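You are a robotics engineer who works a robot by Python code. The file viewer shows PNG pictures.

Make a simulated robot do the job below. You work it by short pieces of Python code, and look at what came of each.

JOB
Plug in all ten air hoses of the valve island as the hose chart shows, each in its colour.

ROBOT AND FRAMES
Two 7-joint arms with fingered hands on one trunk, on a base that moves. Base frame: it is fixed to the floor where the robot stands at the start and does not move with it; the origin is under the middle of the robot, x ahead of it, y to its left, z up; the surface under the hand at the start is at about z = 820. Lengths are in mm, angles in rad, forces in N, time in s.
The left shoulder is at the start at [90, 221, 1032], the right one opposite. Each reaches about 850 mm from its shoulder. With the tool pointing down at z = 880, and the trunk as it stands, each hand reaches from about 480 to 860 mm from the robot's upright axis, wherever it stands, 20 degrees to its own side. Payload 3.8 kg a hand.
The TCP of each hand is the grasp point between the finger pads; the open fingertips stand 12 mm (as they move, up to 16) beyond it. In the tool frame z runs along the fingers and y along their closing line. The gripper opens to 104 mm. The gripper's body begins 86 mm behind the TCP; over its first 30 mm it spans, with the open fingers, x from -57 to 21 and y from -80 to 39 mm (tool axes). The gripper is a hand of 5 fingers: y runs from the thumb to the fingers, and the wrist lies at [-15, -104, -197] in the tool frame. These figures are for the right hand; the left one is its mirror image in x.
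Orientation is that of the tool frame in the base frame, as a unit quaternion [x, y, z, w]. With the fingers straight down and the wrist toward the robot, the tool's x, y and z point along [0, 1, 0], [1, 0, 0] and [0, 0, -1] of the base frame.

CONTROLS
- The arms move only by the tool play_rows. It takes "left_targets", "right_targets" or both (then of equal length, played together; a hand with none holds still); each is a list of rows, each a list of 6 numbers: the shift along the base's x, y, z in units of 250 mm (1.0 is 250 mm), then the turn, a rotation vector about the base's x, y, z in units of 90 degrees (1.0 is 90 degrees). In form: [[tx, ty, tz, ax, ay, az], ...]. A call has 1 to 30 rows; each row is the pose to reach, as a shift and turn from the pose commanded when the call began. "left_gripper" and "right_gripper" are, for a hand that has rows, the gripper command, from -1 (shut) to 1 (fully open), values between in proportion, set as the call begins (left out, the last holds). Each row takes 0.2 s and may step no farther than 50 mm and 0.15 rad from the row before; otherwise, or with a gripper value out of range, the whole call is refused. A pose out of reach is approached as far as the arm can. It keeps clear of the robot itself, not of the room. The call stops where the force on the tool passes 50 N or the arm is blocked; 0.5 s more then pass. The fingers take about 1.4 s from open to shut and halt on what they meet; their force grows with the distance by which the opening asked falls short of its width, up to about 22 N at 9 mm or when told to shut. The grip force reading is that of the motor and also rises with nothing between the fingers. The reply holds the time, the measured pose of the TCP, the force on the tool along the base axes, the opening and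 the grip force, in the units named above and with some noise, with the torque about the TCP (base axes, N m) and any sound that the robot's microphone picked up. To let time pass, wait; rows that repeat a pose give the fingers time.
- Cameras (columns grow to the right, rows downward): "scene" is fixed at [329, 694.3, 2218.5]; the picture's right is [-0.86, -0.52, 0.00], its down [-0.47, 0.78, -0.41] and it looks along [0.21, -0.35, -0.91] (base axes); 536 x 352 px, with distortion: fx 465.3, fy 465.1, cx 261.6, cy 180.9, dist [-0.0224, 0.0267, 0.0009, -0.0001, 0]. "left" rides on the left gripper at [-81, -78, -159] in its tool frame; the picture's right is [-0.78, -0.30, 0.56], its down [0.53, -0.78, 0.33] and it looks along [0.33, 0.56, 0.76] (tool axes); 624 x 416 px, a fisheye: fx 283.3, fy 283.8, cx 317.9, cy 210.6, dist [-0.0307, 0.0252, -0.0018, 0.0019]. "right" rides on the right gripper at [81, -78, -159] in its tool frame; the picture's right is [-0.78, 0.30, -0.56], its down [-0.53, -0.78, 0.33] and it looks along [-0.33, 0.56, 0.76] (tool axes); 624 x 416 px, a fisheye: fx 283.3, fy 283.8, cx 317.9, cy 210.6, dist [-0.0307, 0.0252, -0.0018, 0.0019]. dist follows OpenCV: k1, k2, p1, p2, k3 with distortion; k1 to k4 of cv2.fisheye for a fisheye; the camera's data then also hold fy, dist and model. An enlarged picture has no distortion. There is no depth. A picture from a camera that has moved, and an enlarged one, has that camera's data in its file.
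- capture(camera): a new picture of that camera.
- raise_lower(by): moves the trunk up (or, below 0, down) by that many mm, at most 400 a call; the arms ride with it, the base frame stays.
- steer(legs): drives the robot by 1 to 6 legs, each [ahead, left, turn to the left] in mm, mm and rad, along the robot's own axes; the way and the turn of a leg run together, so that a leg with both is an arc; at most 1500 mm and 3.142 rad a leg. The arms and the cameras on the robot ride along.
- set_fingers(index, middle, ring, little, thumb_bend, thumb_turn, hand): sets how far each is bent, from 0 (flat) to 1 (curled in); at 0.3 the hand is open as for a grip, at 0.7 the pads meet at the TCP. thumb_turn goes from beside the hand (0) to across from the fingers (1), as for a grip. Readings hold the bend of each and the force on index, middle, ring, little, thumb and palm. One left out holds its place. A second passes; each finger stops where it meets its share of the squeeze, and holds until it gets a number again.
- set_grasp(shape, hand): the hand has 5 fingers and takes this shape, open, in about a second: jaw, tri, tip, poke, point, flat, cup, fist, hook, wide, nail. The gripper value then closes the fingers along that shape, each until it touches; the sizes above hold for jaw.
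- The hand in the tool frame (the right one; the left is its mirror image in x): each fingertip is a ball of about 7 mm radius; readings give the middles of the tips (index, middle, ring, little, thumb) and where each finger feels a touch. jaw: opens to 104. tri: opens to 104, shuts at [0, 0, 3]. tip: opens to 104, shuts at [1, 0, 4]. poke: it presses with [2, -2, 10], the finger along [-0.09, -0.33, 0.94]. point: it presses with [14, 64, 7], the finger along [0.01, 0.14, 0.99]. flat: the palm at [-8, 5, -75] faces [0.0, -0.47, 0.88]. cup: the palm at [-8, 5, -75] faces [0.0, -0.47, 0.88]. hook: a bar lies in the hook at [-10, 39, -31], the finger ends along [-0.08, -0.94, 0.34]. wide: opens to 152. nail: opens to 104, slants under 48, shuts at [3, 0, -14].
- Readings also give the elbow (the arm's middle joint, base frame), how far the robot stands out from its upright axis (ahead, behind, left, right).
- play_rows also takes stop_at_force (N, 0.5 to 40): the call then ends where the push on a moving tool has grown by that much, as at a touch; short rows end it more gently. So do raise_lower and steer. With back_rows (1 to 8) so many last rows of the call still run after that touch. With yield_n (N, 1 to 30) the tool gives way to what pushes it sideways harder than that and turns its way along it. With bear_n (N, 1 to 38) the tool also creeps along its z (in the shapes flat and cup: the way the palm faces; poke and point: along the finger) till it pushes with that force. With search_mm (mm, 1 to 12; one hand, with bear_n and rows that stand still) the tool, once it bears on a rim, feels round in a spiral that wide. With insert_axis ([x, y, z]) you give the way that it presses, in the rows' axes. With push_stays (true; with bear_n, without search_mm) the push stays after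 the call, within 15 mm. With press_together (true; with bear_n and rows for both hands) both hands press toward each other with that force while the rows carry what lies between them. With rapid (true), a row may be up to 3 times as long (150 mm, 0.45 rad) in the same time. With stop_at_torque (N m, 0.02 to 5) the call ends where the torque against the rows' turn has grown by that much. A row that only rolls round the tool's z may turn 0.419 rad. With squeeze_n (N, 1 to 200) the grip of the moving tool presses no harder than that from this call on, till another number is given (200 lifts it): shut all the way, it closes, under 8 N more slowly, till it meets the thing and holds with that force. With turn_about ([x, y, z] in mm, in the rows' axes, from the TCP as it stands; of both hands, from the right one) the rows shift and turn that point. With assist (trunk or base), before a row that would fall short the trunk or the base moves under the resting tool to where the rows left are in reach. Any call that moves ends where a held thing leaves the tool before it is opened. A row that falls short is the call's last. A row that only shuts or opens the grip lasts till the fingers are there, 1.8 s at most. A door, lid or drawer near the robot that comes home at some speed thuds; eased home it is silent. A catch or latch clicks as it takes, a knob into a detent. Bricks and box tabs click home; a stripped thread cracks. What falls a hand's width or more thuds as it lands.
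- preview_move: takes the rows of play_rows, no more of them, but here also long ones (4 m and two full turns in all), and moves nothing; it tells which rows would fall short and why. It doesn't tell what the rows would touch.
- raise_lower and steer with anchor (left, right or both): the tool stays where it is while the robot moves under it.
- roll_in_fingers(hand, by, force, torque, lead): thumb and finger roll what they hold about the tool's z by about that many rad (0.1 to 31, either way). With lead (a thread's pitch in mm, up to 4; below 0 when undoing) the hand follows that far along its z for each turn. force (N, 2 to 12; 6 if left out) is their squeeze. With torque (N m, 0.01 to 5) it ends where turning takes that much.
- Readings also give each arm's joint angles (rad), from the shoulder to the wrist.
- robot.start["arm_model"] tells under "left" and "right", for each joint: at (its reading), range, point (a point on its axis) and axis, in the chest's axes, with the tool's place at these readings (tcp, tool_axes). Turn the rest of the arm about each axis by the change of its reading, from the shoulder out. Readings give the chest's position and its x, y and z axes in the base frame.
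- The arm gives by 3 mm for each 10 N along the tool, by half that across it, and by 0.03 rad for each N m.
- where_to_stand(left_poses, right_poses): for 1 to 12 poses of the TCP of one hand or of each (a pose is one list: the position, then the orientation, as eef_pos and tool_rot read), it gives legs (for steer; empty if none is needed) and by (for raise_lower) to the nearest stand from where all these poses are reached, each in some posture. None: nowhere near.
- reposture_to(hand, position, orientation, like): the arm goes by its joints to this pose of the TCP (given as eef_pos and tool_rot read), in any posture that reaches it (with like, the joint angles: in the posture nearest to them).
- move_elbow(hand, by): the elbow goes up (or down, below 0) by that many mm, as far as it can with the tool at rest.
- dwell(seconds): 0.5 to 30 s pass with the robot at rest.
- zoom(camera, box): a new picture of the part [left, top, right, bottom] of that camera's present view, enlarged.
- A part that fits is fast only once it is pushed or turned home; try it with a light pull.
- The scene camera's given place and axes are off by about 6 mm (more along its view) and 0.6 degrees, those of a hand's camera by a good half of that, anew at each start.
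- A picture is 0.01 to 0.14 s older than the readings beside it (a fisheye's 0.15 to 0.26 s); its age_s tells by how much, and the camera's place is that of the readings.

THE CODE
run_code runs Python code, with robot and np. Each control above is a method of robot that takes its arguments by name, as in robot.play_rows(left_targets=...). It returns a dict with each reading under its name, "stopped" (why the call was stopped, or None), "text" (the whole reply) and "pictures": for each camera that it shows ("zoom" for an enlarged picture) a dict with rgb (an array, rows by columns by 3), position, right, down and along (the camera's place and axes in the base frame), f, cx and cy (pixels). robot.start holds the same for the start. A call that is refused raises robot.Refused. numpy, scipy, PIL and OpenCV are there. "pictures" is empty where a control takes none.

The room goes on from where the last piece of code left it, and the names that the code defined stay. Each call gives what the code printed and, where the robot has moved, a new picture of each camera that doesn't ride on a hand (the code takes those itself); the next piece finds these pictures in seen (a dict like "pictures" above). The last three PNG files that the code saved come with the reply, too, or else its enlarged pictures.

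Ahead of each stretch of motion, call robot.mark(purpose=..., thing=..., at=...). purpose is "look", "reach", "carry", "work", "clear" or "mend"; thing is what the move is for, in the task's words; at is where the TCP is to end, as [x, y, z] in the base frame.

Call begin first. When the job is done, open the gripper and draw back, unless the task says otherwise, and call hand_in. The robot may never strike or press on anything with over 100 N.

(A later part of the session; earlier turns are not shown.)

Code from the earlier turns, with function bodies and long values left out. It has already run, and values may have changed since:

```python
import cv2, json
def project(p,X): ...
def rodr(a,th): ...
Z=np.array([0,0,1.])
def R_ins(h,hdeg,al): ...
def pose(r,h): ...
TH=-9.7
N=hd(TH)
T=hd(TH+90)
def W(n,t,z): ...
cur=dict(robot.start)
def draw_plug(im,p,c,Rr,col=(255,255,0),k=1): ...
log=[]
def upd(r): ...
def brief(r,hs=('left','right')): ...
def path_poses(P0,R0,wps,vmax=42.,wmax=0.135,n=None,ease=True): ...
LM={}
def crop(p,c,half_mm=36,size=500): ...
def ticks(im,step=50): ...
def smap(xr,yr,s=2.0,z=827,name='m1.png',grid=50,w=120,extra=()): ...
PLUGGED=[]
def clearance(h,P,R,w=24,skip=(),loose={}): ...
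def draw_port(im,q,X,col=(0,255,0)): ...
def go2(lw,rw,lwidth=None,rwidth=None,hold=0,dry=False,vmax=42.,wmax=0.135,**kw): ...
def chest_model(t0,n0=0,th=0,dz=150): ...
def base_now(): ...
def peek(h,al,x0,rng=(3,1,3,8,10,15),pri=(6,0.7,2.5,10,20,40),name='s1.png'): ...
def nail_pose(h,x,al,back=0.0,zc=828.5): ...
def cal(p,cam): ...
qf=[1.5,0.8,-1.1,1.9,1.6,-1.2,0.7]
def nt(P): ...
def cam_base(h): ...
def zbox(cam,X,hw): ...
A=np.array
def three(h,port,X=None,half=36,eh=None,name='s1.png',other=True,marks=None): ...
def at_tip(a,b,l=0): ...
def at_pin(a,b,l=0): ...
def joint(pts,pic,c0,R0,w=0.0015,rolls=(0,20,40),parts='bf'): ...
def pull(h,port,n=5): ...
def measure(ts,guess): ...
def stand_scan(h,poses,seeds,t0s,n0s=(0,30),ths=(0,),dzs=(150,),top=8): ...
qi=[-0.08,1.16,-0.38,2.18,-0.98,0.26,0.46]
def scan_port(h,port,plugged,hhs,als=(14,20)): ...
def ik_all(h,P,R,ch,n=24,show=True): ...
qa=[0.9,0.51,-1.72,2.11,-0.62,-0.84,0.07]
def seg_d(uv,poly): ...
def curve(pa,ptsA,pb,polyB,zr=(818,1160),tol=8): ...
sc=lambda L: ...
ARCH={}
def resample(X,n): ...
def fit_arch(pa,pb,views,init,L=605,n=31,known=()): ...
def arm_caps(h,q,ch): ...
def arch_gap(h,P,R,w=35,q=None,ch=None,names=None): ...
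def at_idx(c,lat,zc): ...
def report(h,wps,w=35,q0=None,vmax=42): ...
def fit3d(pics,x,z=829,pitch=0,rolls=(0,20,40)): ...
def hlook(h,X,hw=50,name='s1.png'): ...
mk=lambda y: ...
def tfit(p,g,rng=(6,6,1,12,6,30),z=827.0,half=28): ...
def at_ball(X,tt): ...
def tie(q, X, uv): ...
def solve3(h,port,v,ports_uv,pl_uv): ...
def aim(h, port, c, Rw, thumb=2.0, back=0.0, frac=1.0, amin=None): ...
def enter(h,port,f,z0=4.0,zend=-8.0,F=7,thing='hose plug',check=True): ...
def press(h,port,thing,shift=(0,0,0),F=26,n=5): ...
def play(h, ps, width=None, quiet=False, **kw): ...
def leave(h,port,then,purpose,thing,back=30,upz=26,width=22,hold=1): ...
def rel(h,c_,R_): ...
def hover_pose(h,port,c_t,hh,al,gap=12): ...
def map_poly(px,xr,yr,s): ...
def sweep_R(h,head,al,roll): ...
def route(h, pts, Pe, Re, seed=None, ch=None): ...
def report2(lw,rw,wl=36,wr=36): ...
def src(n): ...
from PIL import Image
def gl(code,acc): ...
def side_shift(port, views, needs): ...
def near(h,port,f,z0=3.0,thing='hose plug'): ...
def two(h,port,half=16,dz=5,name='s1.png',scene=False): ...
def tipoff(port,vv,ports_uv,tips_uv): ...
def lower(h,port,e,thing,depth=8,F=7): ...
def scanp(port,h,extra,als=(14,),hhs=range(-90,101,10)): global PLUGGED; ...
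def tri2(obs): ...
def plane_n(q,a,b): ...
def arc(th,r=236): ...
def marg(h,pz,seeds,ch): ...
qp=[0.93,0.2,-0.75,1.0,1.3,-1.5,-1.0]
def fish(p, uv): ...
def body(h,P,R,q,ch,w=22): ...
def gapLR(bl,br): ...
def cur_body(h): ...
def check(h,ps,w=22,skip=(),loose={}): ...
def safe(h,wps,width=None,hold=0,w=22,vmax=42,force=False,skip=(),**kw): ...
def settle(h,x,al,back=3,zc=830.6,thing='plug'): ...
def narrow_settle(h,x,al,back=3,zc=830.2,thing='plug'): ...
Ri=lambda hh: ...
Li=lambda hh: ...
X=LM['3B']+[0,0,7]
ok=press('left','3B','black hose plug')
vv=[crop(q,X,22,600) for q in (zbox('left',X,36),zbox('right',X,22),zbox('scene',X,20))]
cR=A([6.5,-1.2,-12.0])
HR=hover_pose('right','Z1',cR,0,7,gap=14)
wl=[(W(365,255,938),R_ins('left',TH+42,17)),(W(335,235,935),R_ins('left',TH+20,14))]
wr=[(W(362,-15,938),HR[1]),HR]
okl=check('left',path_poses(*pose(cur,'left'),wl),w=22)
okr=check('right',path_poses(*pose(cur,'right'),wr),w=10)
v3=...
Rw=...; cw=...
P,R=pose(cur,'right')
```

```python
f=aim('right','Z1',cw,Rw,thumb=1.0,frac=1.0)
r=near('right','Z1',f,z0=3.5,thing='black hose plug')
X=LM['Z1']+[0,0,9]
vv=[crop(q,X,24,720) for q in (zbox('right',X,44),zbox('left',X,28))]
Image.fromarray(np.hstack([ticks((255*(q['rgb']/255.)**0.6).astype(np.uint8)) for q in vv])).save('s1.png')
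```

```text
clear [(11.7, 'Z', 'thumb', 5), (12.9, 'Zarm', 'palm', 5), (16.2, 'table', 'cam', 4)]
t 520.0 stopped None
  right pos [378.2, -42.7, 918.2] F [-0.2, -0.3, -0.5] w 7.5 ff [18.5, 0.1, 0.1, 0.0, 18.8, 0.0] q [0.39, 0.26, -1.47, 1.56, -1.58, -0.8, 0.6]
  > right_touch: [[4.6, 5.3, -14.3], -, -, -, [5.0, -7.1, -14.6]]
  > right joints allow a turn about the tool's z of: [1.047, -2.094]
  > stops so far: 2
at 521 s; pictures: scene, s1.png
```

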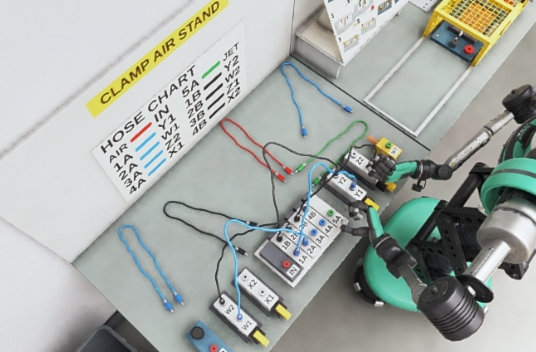

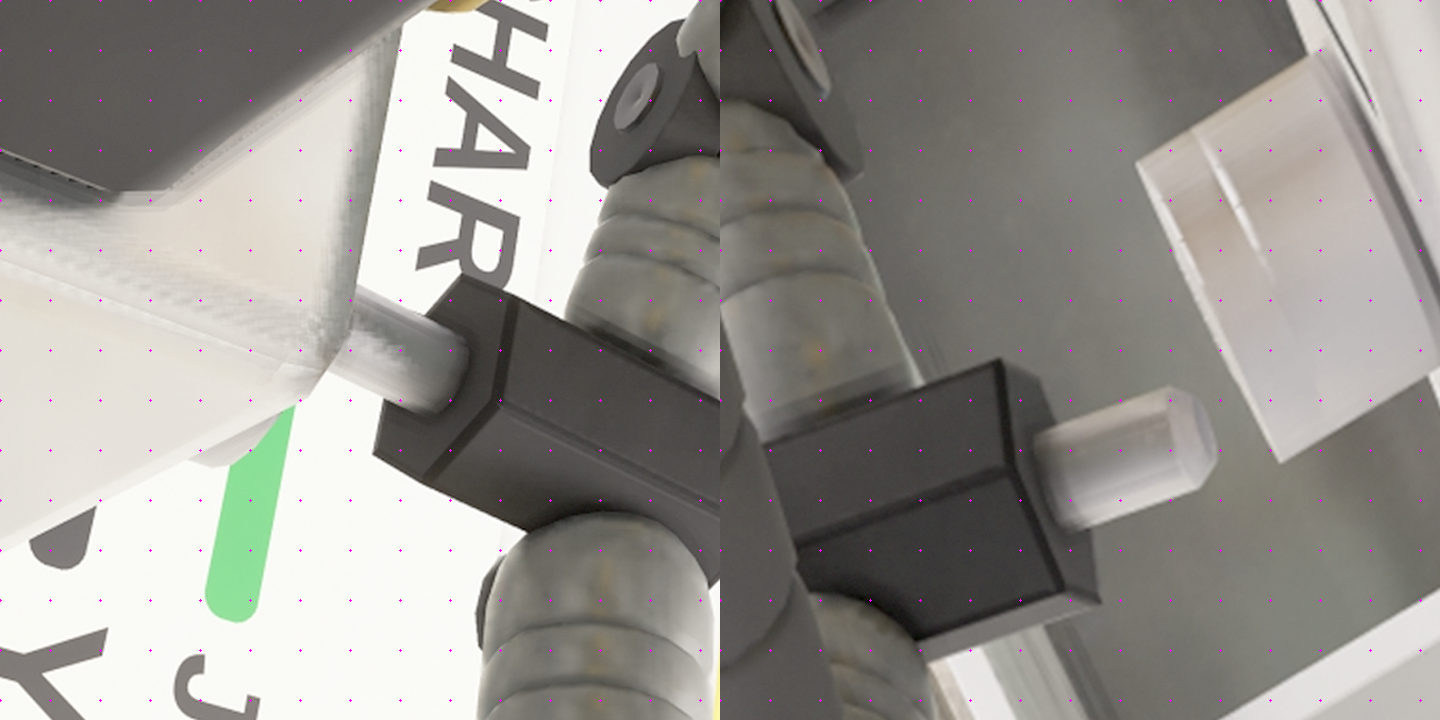

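```python
cR2,aR,xR=peek('right',5,(3,0,0,0,0,30),rng=(4,2,4,20,25,20),name='s2.png')
v3=three('right','Z1',LM['Z1']+[0,0,18],half=34,name='s1.png')
print(nt(v3[0]['position']),nt(v3[1]['position']))
P,R=pose(cur,'right'); print('tool axes n,t,z',np.round(A([N,T,Z])@R,3).T.tolist())
```

```text
in hand [ 4.4  0.1  0.6 -5.6  4.4 32.6] score 0.33 centre [  7.6  -0.8 -12.7] axis [0.982 0.098 0.162] alpha 9.4
[227, -41, 823] [143, 252, 893]
tool axes n,t,z [[0.005, 0.202, -0.979], [-0.015, 0.979, 0.202], [1.0, 0.013, 0.008]]
at 524 s; pictures: s2.png, s1.png
```

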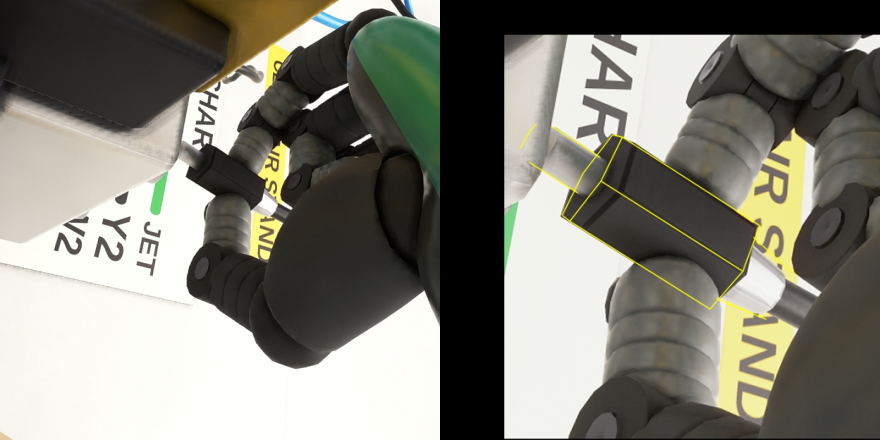

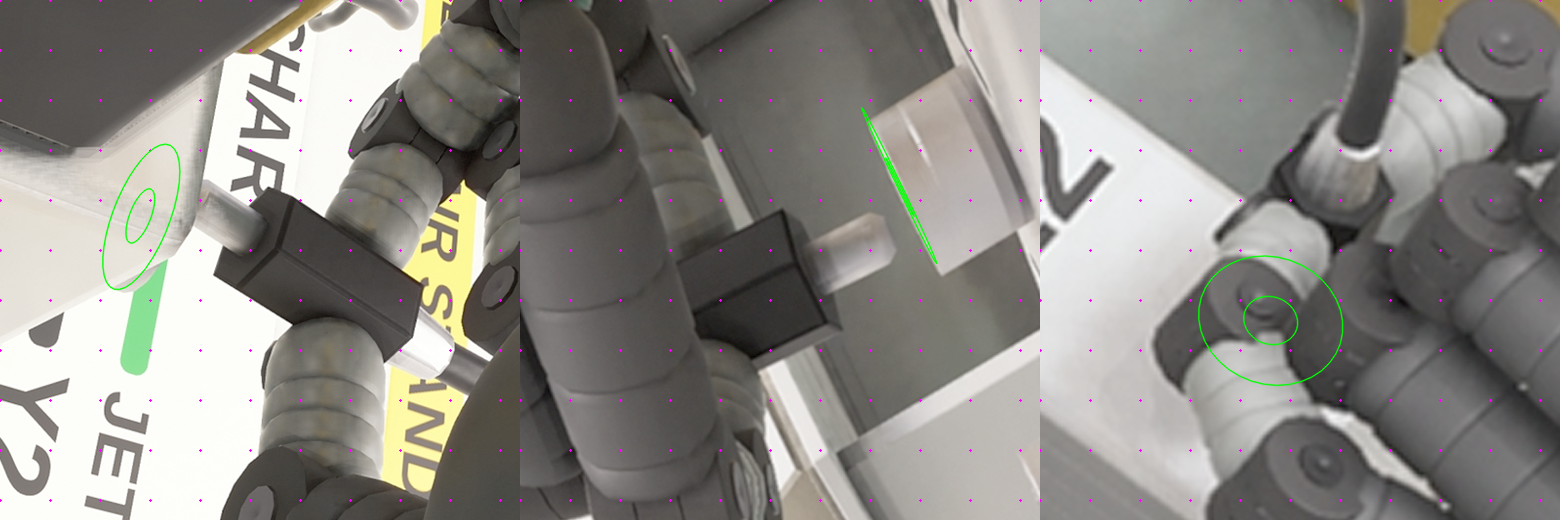

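```python
q0=dict(v3[0]); q0['position']=q0['position']+A([-0.3,1.6,-1.5])
cw,Rw=solve3('right','Z1',[q0,v3[1],v3[2]],[None,(384,197),None],[[None,(255,236),(405,333),(447,362)],[(370,235),(295,268),None,None],[None,None,None,(318,143)]])
P,R=pose(cur,'right'); print('in tool',(R.T@(cw-P)).round(1),(R.T@Rw[:,0]).round(3))
ims=[]
for q,uv in zip([q0,v3[1],v3[2]],[None,(384,197),None]):
    q2=tie(q,LM['Z1'],uv)[0] if uv else q; im=(255*(q['rgb']/255.)**0.65).astype(np.uint8).copy()
    best=None
    draw_plug(im,q2,cw,Rw@rodr(A([1.,0,0]),np.radians(0))); ims.append(im)
Image.fromarray(np.hstack(ims)).save('s1.png')
```

```text
res [ 0.8  1.1 -4.4 -2.5 -1.  -1.1 -1.2  0.3 -1.8  0.9  2.6 -0.2]
cam shifts [array([0., 0., 0.]), array([-1. , -0.7, -0.1]), array([0., 0., 0.])]
lean fwd,left [2.0, -10.8] tip-port d,left,z [-1.8  5.8  4.3]
in tool [  7.6  -0.7 -15.3] [ 0.999 -0.014 -0.042]
at 524 s; pictures: s1.png
```

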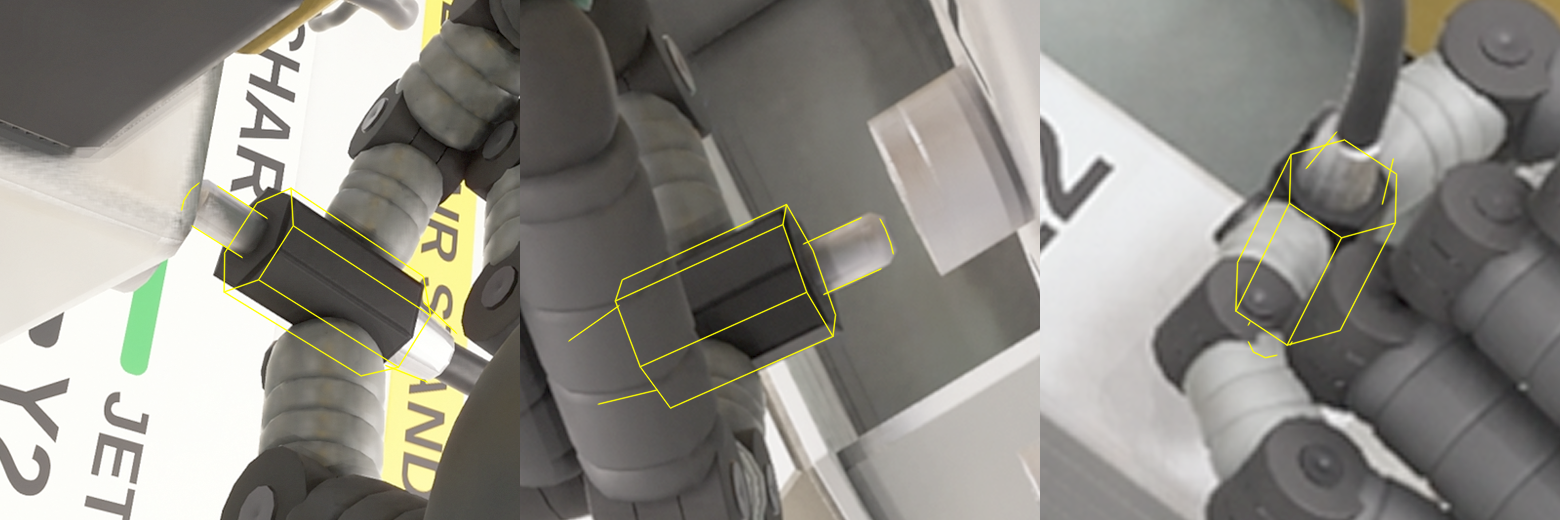

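```python
f=aim('right','Z1',cw,Rw,thumb=2.0,frac=0.9,back=-3)
r=near('right','Z1',f,z0=3.5,thing='black hose plug')
vv=[crop(q,X,24,600) for q in (zbox('right',X,44),zbox('left',X,28),zbox('scene',X+[0,0,10],24))]
vv[2]=crop(vv[2],X+[0,0,10],24,600) if False else vv[2]
ims=[]
for q in vv:
    im=ticks((255*(q['rgb']/255.)**0.6).astype(np.uint8)); draw_port(im,q,LM['Z1']); ims.append(im)
Image.fromarray(np.hstack(ims)).save('s1.png')
```

```text
clear [(12.7, 'table', 'cam', 3), (12.8, 'Z', 'palm', 3), (13.6, 'Zarm', 'palm', 3)]
t 525.3 stopped None
  right pos [381.0, -43.5, 918.5] F [-0.4, 0.4, 0.1] w 8.4 ff [20.5, 0.0, 0.0, 0.0, 20.4, 0.1] q [0.38, 0.28, -1.43, 1.63, -1.42, -0.72, 0.34]
  > right_touch: [[3.0, 5.9, -15.2], -, -, -, [4.2, -7.5, -16.2]]
  > right joints allow a turn about the tool's z of: [1.222, -2.094]
  > stops so far: 2
at 527 s; pictures: scene, s1.png
```

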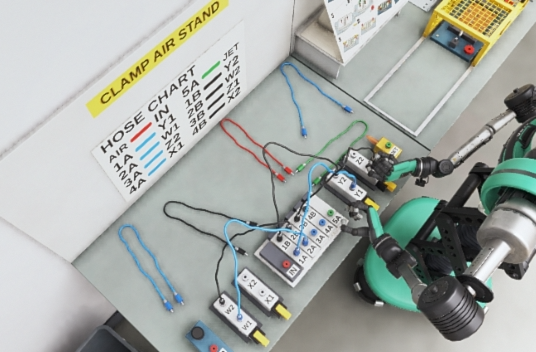

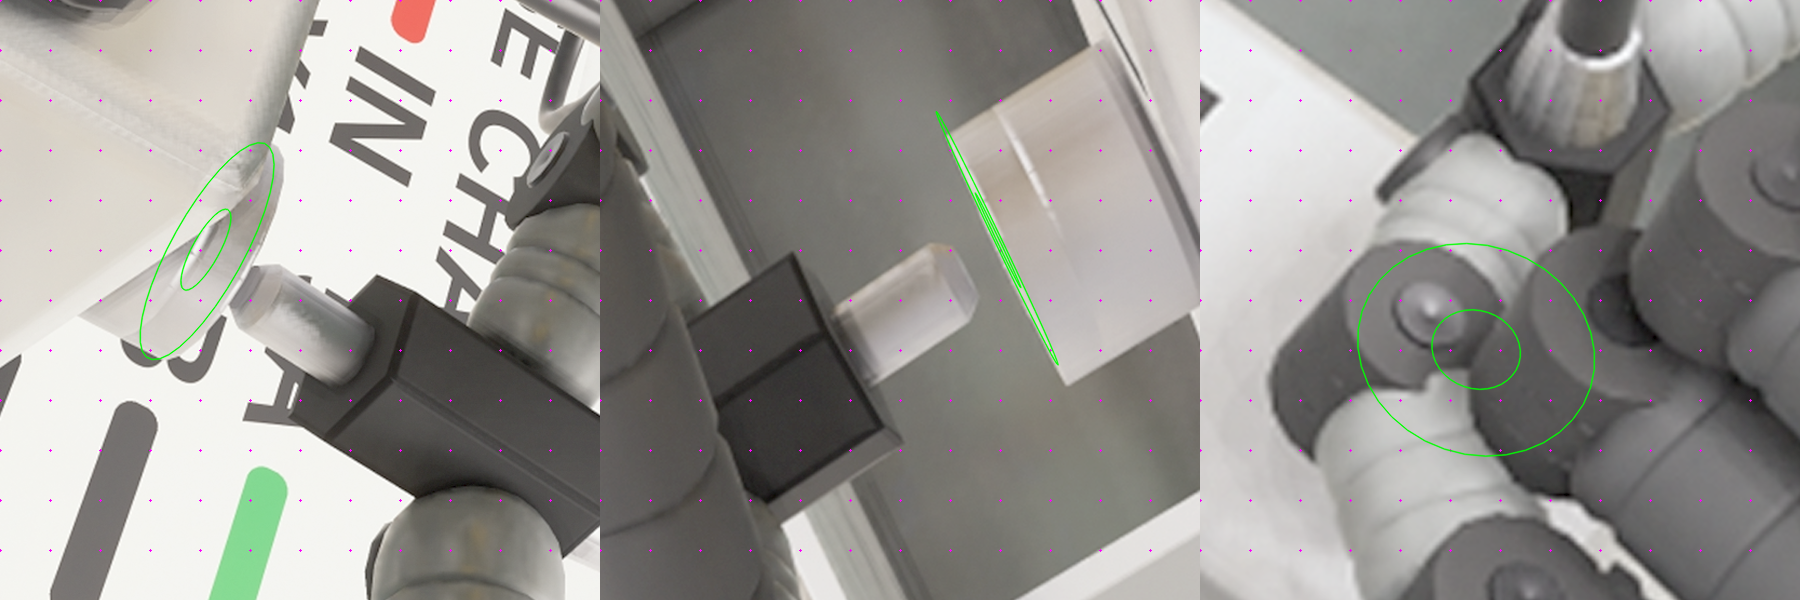

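```python
cw,Rw=solve3('right','Z1',vv,[(212,254),(405,260),None],[[(246,286),(343,355),None,None],[(362,270),(253,348),None,None],[None,None,None,(398,32)]])
e=tipoff('Z1',vv[:2],[(212,254),(405,260)],[(246,286),(362,270)])
if np.hypot(e[0],e[1])<3:
    r=lower('right','Z1',e,'black hose plug')
    vv=[crop(q,X,24,600) for q in (zbox('right',X,44),zbox('left',X,28))]
    Image.fromarray(np.hstack([ticks((255*(q['rgb']/255.)**0.6).astype(np.uint8)) for q in vv])).save('s1.png')
```

```text
res [-1.8 -0.   1.7 -0.4  1.   0.3 -1.4 -0.6 -0.4 -0.3]
cam shifts [array([ 0.2,  0.1, -0.6]), array([-1.2, -0.8, -0.2]), array([0., 0., 0.])]
lean fwd,left [3.9, -2.2] tip-port d,left,z [ 0.1 -1.3  3.2]
tip - mouth [-0.4  -1.13  3.43]
t 529.0 stopped None
  right pos [381.9, -42.1, 910.6] F [0.1, 0.3, 5.2] w 8.3 ff [20.9, 0.0, 0.1, 0.1, 20.0, 0.0] q [0.38, 0.27, -1.44, 1.59, -1.45, -0.73, 0.39]
  > right_touch: [[3.5, 5.9, -14.5], -, -, -, [3.4, -9.0, -15.6]]
  > right joints allow a turn about the tool's z of: [1.222, -2.094]
  > stops so far: 2
tip depth -4.5
at 529 s; pictures: scene, s1.png
```

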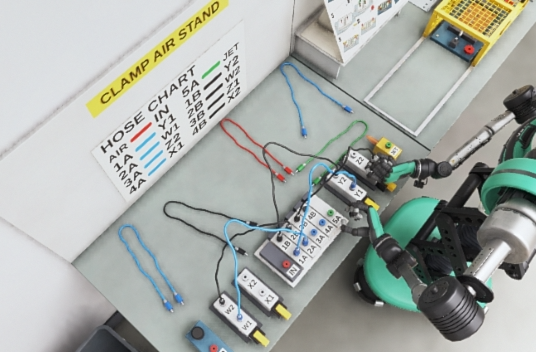

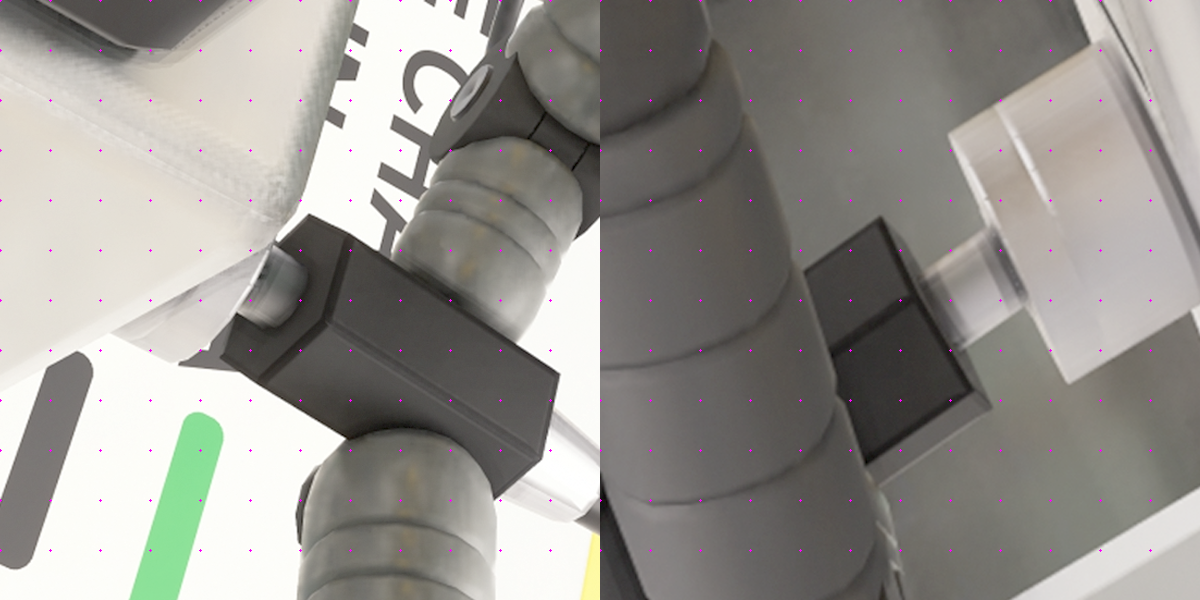

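```python
ok=press('right','Z1','black hose plug',shift=-1.0*N+0.6*T); print(ok)
vv=[crop(q,X,24,600) for q in (zbox('right',X,44),zbox('left',X,28))]
Image.fromarray(np.hstack([ticks((255*(q['rgb']/255.)**0.6).astype(np.uint8)) for q in vv])).save('s1.png')
ts,_=smap((340,900),(-340,700),s=1.25,name='s2.png')
```

```text
t 530.4 stopped None
  right pos [381.3, -39.7, 902.6] F [0.5, 1.6, 20.8] w 7.7 ff [16.9, 0.0, 0.0, 0.0, 17.6, 0.0] q [0.38, 0.25, -1.45, 1.54, -1.49, -0.74, 0.44]
  > left_mean force: [0.32, 0.01, -0.2]
  > right_mean force: [0.38, 1.77, 16.89]
  > right_touch: [[2.2, 5.9, -14.4], -, -, -, [-2.0, -7.1, -15.7]]
  > right joints allow a turn about the tool's z of: [1.047, -1.92]
  > stops so far: 2
False
at 530 s; pictures: scene, s1.png, s2.png
```

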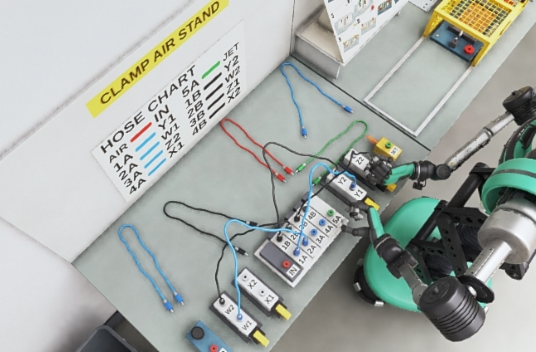

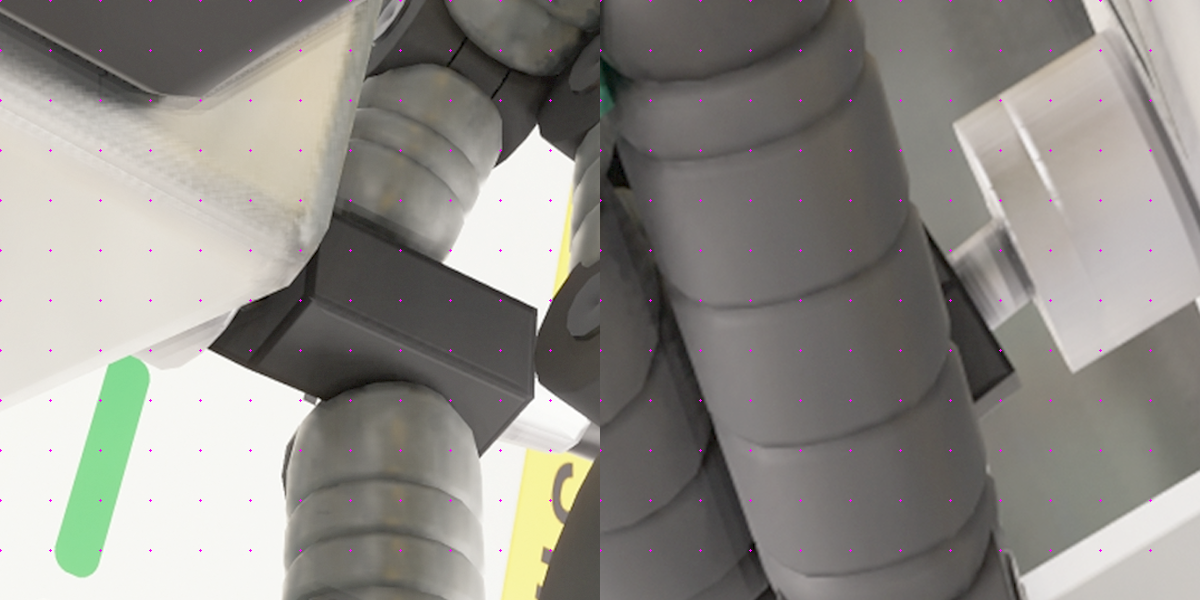

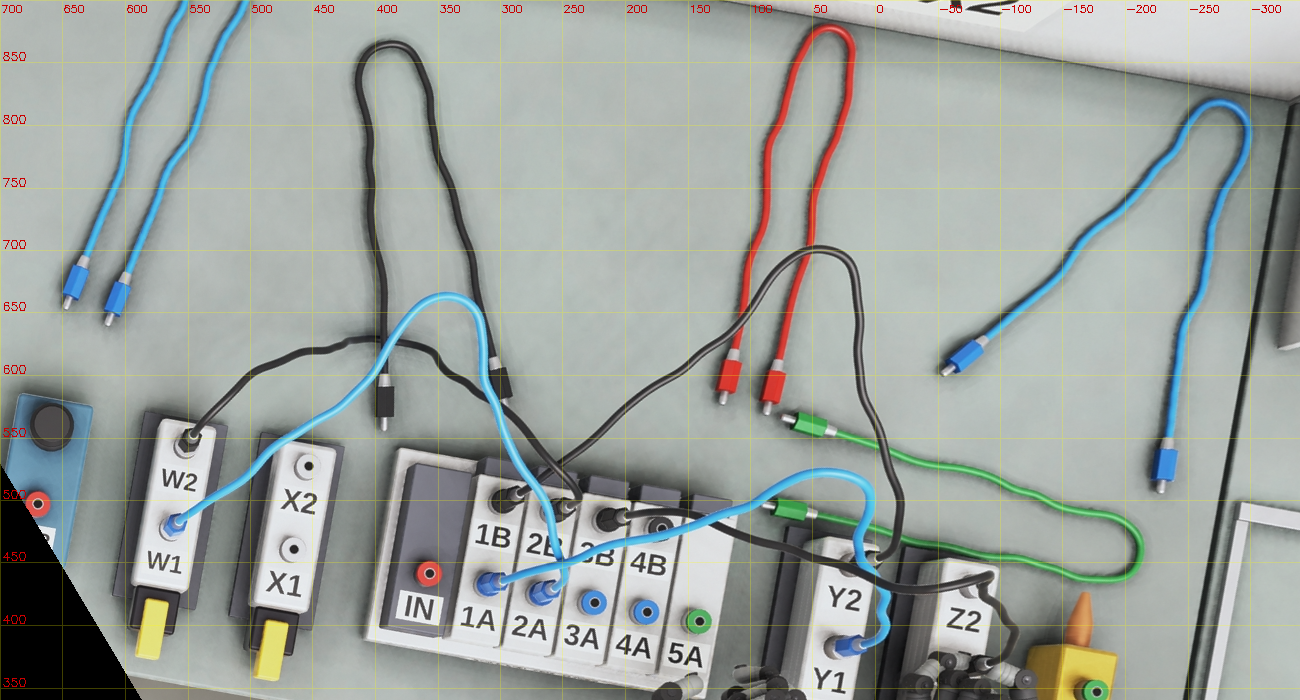

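```python
print(log[-1]['text'].split('\n')[:12])
X2=LM['Z1']+[0,0,16]
vv=[crop(q,X2,30,600) for q in (zbox('right',X2,54),zbox('left',X2,32),zbox('scene',X2,26))]
ims=[]
for q in vv:
    im=ticks((255*(q['rgb']/255.)**0.6).astype(np.uint8)); draw_port(im,q,LM['Z1'])
    a_,b_=project(q,LM['Z1']),project(q,LM['Z1']+[0,0,40]); cv2.line(im,(int(a_[0]),int(a_[1])),(int(b_[0]),int(b_[1])),(255,255,0),1); ims.append(im)
Image.fromarray(np.hstack(ims)).save('s1.png')
```

```text
['time: 530.4', 'left_eef_pos: [368.8, 176.0, 936.2]', 'left_tool_rot: [0.783, 0.07, 0.615, -0.056]', 'left_ft_force: [-0.5, -0.6, -0.3]', 'left_mean force: [0.32, 0.01, -0.2]', 'left_torque: [-0.02, 0.02, 0.0]', 'left_gripper_width: 23.0', 'left_finger_force: 0.1', 'left_shape: nail', 'left_bend: [0.72, 0.93, 0.95, 0.97, 0.5, 1.0]', 'left_finger forces: [0.1, 0.1, 0.0, 0.0, 0.0, 0.0]', 'left_fingertips: [[-2.2, 18.6, -13.4], [8.7, -4.5, -46.9], [25.0, -7.4, -56.5], [36.5, -9.0, -62.7], [-2.1, -18.8, -14.8]]']
at 530 s; pictures: s1.png
```

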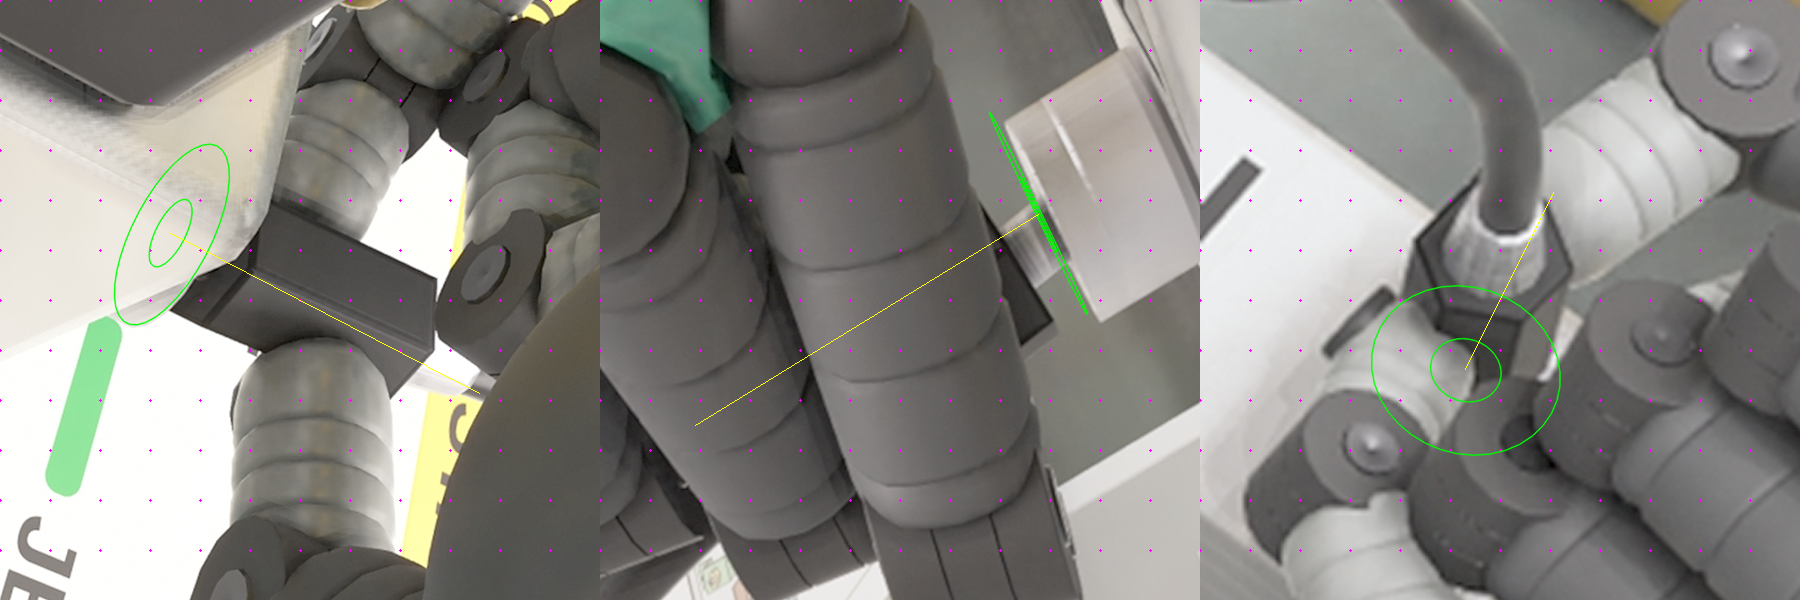

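```python
ok=press('right','Z1','black hose plug',shift=-0.5*N-2.4*T,F=26,n=7); print(ok)
vv=[crop(q,X2,30,600) for q in (zbox('right',X2,54),zbox('left',X2,32),zbox('scene',X2,26))]
Image.fromarray(np.hstack([ticks((255*(q['rgb']/255.)**0.6).astype(np.uint8)) for q in vv])).save('s1.png')
```

```text
t 532.2 stopped None
  right pos [379.5, -41.5, 893.4] F [-1.1, 0.8, 21.5] w 7.3 ff [17.9, 0.1, 0.0, 0.0, 18.4, 0.2] q [0.38, 0.25, -1.46, 1.51, -1.52, -0.74, 0.48]
  > left_mean force: [-0.06, 0.27, -0.03]
  > right_mean force: [-0.55, 2.35, 19.91]
  > right_touch: [[3.8, 7.3, -14.1], -, -, -, [-3.1, -7.5, -15.8]]
  > right joints allow a turn about the tool's z of: [1.047, -1.92]
  > heard: snap
  > stops so far: 2
t 533.5 stopped None
  right pos [378.8, -44.2, 897.2] F [0.2, 2.4, -8.0] w 7.8 ff [20.6, 0.0, 0.0, 0.1, 18.8, 0.1] q [0.37, 0.27, -1.45, 1.56, -1.49, -0.73, 0.42]
  > left_mean force: [0.0, 0.2, -0.12]
  > right_mean force: [0.06, 3.0, 1.23]
  > right_touch: [[2.6, 6.9, -14.0], -, -, -, [0.4, -6.9, -16.2]]
  > right joints allow a turn about the tool's z of: [1.222, -2.094]
  > stops so far: 2
True
at 533 s; pictures: scene, s1.png
```

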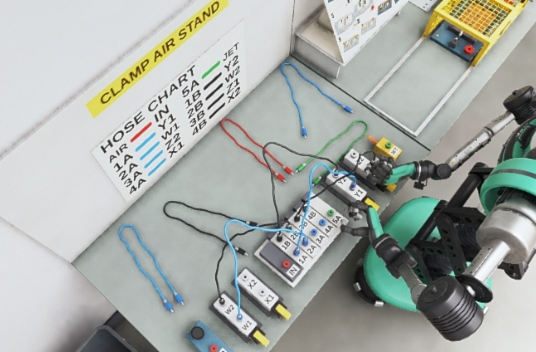

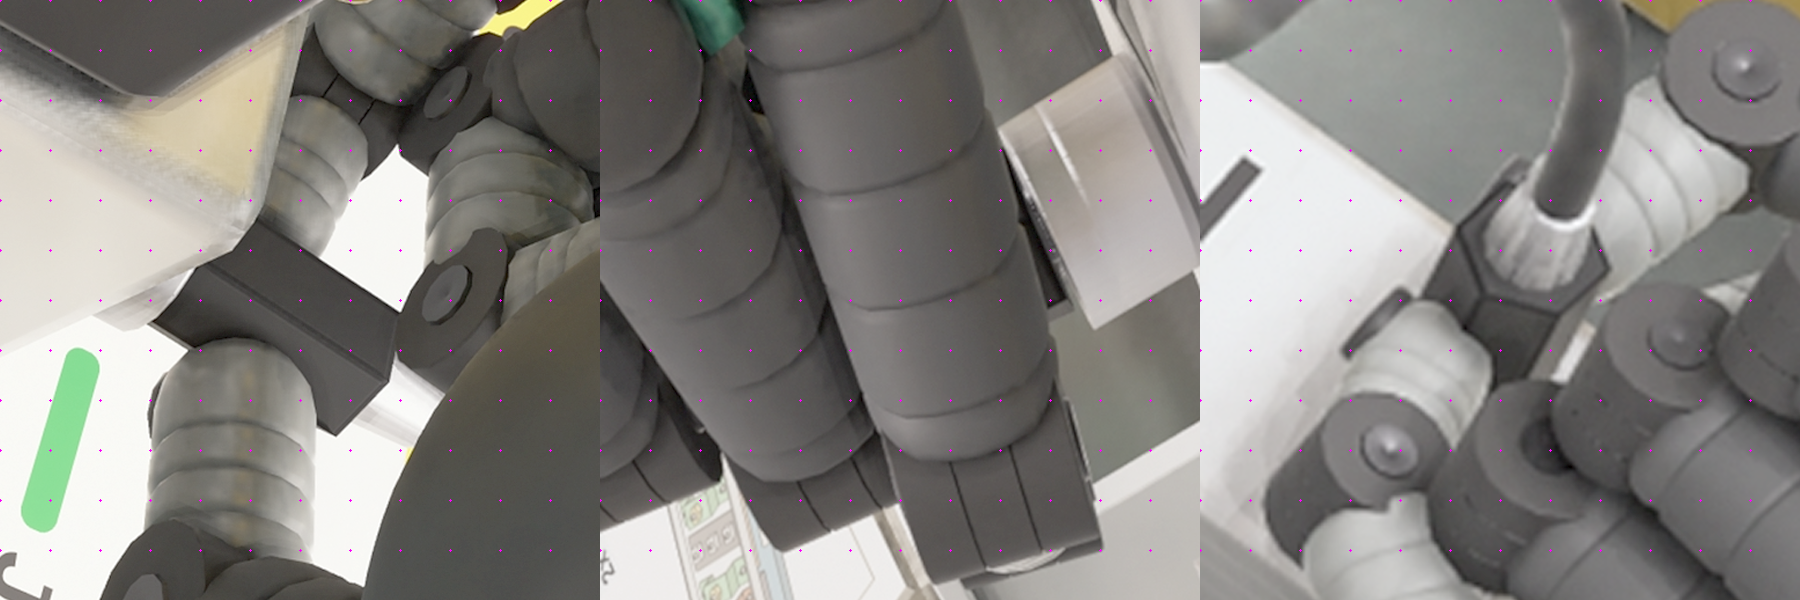

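```python
r=leave('right','Z1',[],None,None,back=58,upz=40)
base_pl=list(PLUGGED); print(base_pl)
for al in (12,15,18,21,25):
    print(al,[(hh,min(clearance('right',*hover_pose('right','4B',A([3.5,-1,-9.]),hh,al,-11),w_,skip=('4B',))[0] for w_ in (8,21))) for hh in (8,13,18,23)])
for al in (12,15,18,21):
    print(al,[(hh,clearance('left',*hover_pose('left','X2',A([-3.5,-1,-9.]),hh,al,-11),22,skip=('X2',))[0]) for hh in (-15,-5,5,15)])
K2a=(578,392,181); K2b=(592,303,194)
Lp={'pick':nail_pose('left',K2a,20,3,830),'X2':hover_pose('left','X2',A([-3.5,-1,-9.]),0,18,-11)}
Rp={'pick':nail_pose('right',K2b,20,3,830),'4B':hover_pose('right','4B',A([3.5,-1,-9.]),15,20,-11)}
for n0 in (45,80):
  for t0 in (400,460,520):
    print(n0,t0,[(dz,marg('left',Lp['pick'],[qp,qf],chest_model(t0,n0,0,dz)),marg('right',Rp['pick'],[qp,qf],chest_model(t0,n0,0,dz))) for dz in (100,150,200)],[(dz,marg('left',Lp['X2'],[qa,qi],chest_model(t0,n0,0,dz)),marg('right',Rp['4B'],[qa,qi],chest_model(t0,n0,0,dz))) for dz in (310,)])
```

```text
t 535.4 stopped None
  right pos [322.4, -35.8, 938.4] F [-0.2, 0.8, 0.0] w 22.6 ff [0.0, 0.0, 0.0, 0.1, 0.1, 0.0] q [0.27, 0.33, -1.46, 1.8, -1.42, -0.78, 0.2]
  > right joints allow a turn about the tool's z of: [0.698, -1.92]
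  > stops so far: 2
['1B', 'Y2', '2B', 'W2', 'W1', '2A', '1A', 'Y1', '3B', 'Z1']
12 [(8, (2.4, 'P3B', 'idx')), (13, (-6.7, 'Yblk', 'cam')), (18, (-19.1, 'Yblk', 'cam')), (23, (-21.0, 'Yblk', 'cam'))]
15 [(8, (2.3, 'P3B', 'idx')), (13, (-7.1, 'Yblk', 'cam')), (18, (-19.0, 'Yblk', 'cam')), (23, (-21.0, 'Yarm', 'cam'))]
18 [(8, (2.1, 'P3B', 'idx')), (13, (-3.7, 'Yblk', 'cam')), (18, (-11.4, 'Yarm', 'cam')), (23, (-21.0, 'Yarm', 'cam'))]
21 [(8, (1.9, 'P3B', 'idx')), (13, (2.1, 'Yarm', 'cam')), (18, (-9.5, 'Yarm', 'cam')), (23, (-14.1, 'Yarm', 'cam'))]
25 [(8, (1.6, 'P3B', 'idx')), (13, (3.7, 'P3B', 'idx')), (18, (0.2, 'Yarm', 'cam')), (23, (-1.8, 'Yarm', 'cam'))]
12 [(-15, (-12.9, 'Wblk', 'cam')), (-5, (-18.6, 'Warm', 'cam')), (5, (-0.7, 'Warm', 'cam')), (15, (6.8, 'table', 'cam'))]
15 [(-15, (-12.1, 'Wblk', 'cam')), (-5, (-21.0, 'Warm', 'cam')), (5, (0.0, 'Warm', 'cam')), (15, (7.5, 'Xarm', 'cam'))]
18 [(-15, (-6.9, 'Wblk', 'cam')), (-5, (-21.0, 'Warm', 'cam')), (5, (0.9, 'Warm', 'cam')), (15, (8.2, 'Xarm', 'cam'))]
21 [(-15, (-3.0, 'hW1', 'flange')), (-5, (-14.1, 'Warm', 'cam')), (5, (2.6, 'Warm', 'cam')), (15, (9.5, 'Xarm', 'cam'))]
45 400 [(100, 0.8, 0.45), (150, 0.83, 0.04), (200, 0.82, -0.41)] [(310, 0.89, 0.92)]
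45 460 [(100, 0.85, 0.43), (150, 0.88, 0.36), (200, 0.78, -0.29)] [(310, 0.89, 0.88)]
45 520 [(100, 0.86, 0.4), (150, 0.77, 0.38), (200, 0.64, -0.25)] [(310, 0.93, 0.87)]
80 400 [(100, 0.81, 0.52), (150, 0.89, 0.51), (200, 0.91, -0.06)] [(310, 0.81, 0.79)]
80 460 [(100, 0.84, 0.49), (150, 0.94, 0.49), (200, 0.9, 0.26)] [(310, 0.81, 0.75)]
80 520 [(100, 0.91, 0.45), (150, 0.86, 0.46), (200, 0.75, 0.37)] [(310, 0.85, 0.72)]
at 535 s; pictures: scene
```

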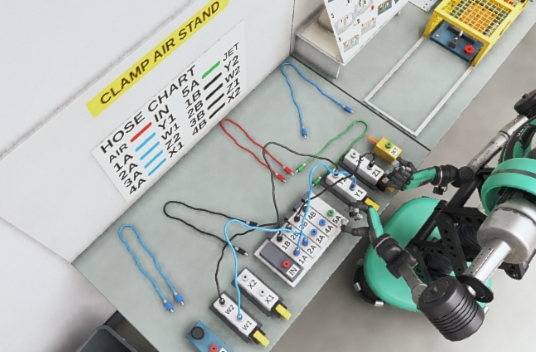

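```python
ts,_=smap((300,720),(-200,340),s=2.0,name='s1.png')
pL=cal(robot.capture(camera='left')['pictures']['left'],'left'); pR=cal(robot.capture(camera='right')['pictures']['right'],'right')
im=Image.new('RGB',(1248,416)); im.paste(Image.fromarray(pL['rgb']),(0,0)); im.paste(Image.fromarray(pR['rgb']),(624,0)); im=im.resize((1872,624),Image.LANCZOS); im.save('s2.png')
```

```text
at 535 s; pictures: s1.png, s2.png
```

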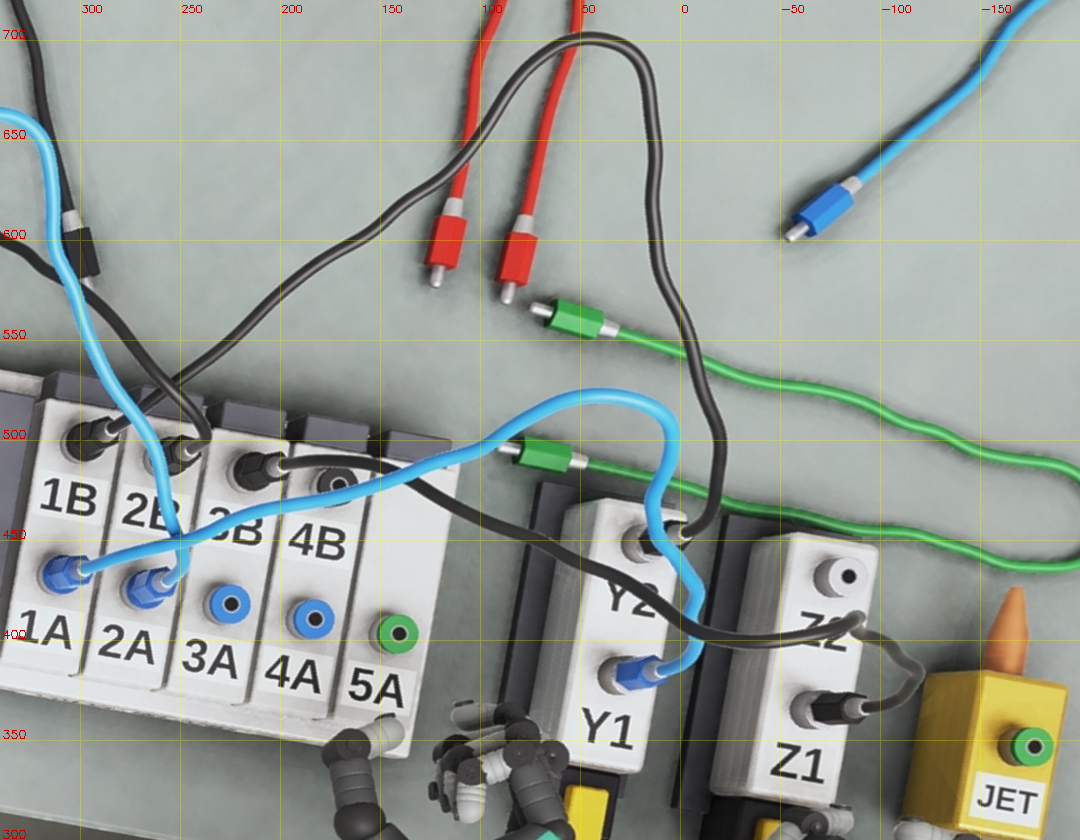

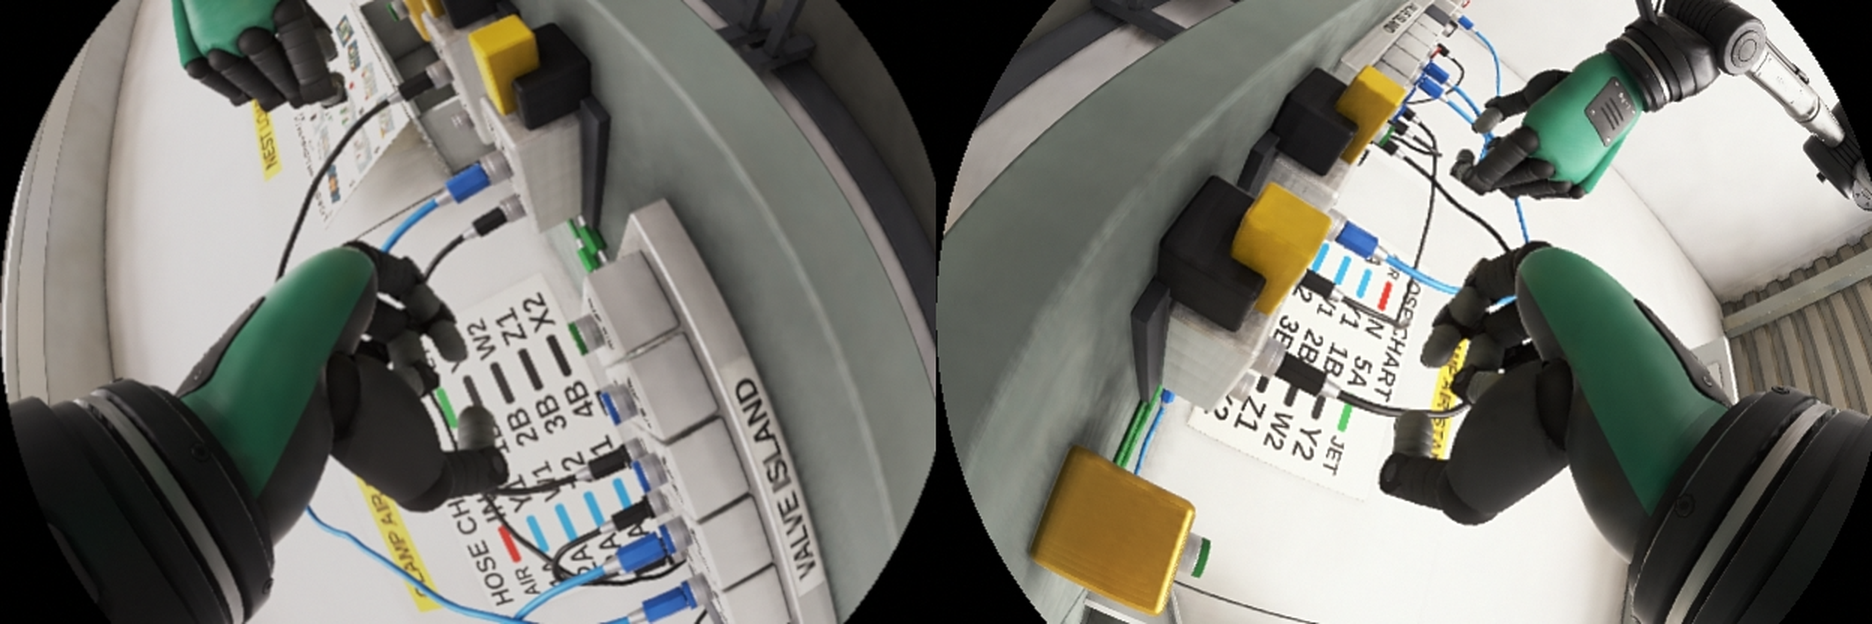

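```python
SB,poly=map_poly([(290,463),(340,460),(400,475),(470,520),(550,548),(620,578),(670,618),(720,638),(790,638),(840,627),(860,620),(862,632),(900,645),(918,675),(900,700)],(300,720),(-200,340),2.0)
vl=A([(380,106),(340,145),(305,205),(280,270),(560,485),(500,492)])/1.5; vr=(A([(1350,403),(1410,414),(1460,408),(1410,160),(1450,200),(1505,248)])-[936,0])/1.5
ARCH['K4']=fit_arch('3B','Z1',[(SB,poly,1.0),(pL,vl,0.5),(pR,vr,0.5)],[(425,290,980),(400,230,1050),(370,160,1120),(375,100,1130),(375,50,1050),(368,25,970)])
C4=A([nt(c) for c in ARCH['K4']]); print('front-most',C4[C4[:,0].argmin()],'top',C4[C4[:,2].argmax()])
```

```text
3B Z1 cost 34 [[432, 309, 918], [429, 294, 976], [406, 258, 1018], [388, 225, 1066], [361, 202, 1115], [368, 160, 1153], [372, 109, 1130], [392, 89, 1077], [387, 65, 1024], [372, 33, 975], [366, 21, 918]]
front-most [ 358  193 1128] top [ 368  158 1153]
at 535 s; pictures: none, as the robot has not moved
```

```python
robot.mark(purpose='reach',thing='black hose for 4B and X2',at=[592.,303.,830.])
r=safe('right',[(W(320,-70,1032),R_ins('right',TH,8))])
r=upd(robot.raise_lower(by=90)); print(r['stopped'],nt(r['left_eef_pos']),nt(r['right_eef_pos']),r['trunk travel left (down, up)'])
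b=base_now(); d1=rodr(Z,-b[2])@(W(-10,270,0)-A([b[0],b[1],0])); d2=rodr(Z,-b[2])@(W(68,450,0)-W(-10,270,0))
r=upd(robot.steer(legs=[[float(d1[0]),float(d1[1]),0.0],[float(d2[0]),float(d2[1]),0.0]])); brief(r)
b=base_now(); print('base n,t,th',round(np.r_[b[:2],0]@N,1),round(np.r_[b[:2],0]@T,1),round(np.degrees(b[2])-TH,2)); print(nt(cur['left_eef_pos']),nt(cur['right_eef_pos']))
ts,_=smap((420,900),(180,720),s=2.0,name='s1.png')
```

```text
other (117, 'idx', 'idx', 0) | fixed [(53.0, 'hZ1', 'idx', 0), (53.8, 'PZ1', 'idx', 0), (67.4, 'Zarm', 'palm', 0)] | arches [(50, 'K4', 'idx', [368, 23, 948], 0), (95, 'B3', 'idx', [368, 116, 940], 0)] | 5 rows every row is in reach
t 536.9 stopped None
  right pos [302.7, -122.7, 1033.4] F [0.4, 0.8, 0.1] w 22.6 ff [0.0, 0.0, 0.1, 0.0, 0.0, 0.0] q [0.3, 0.65, -1.35, 2.37, -0.85, -0.86, -0.27]
  > right joints allow a turn about the tool's z of: [2.269, -1.571]
  > stops so far: 2
None [335, 236, 1026] [320, -69, 1120] [-441.0, 16.0]
t 543.1 stopped None
  left pos [540.5, 719.7, 1027.5] F [-0.7, -0.2, 0.5] w 23.0 ff [0.0, 0.0, 0.0, 0.1, 0.0, 0.0] q [-0.12, 1.68, -1.07, 2.13, -1.56, -0.95, 1.29]
  right pos [474.4, 420.6, 1122.8] F [0.4, 0.7, -0.7] w 22.6 ff [0.0, 0.1, 0.0, 0.0, 0.1, 0.1] q [-0.01, 0.56, -1.09, 2.35, -0.79, -0.67, -0.5]
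  > stops so far: 2
base n,t,th 68.3 445.0 -0.21
[412, 800, 1028] [397, 495, 1123]
at 543 s; pictures: scene, s1.png
```

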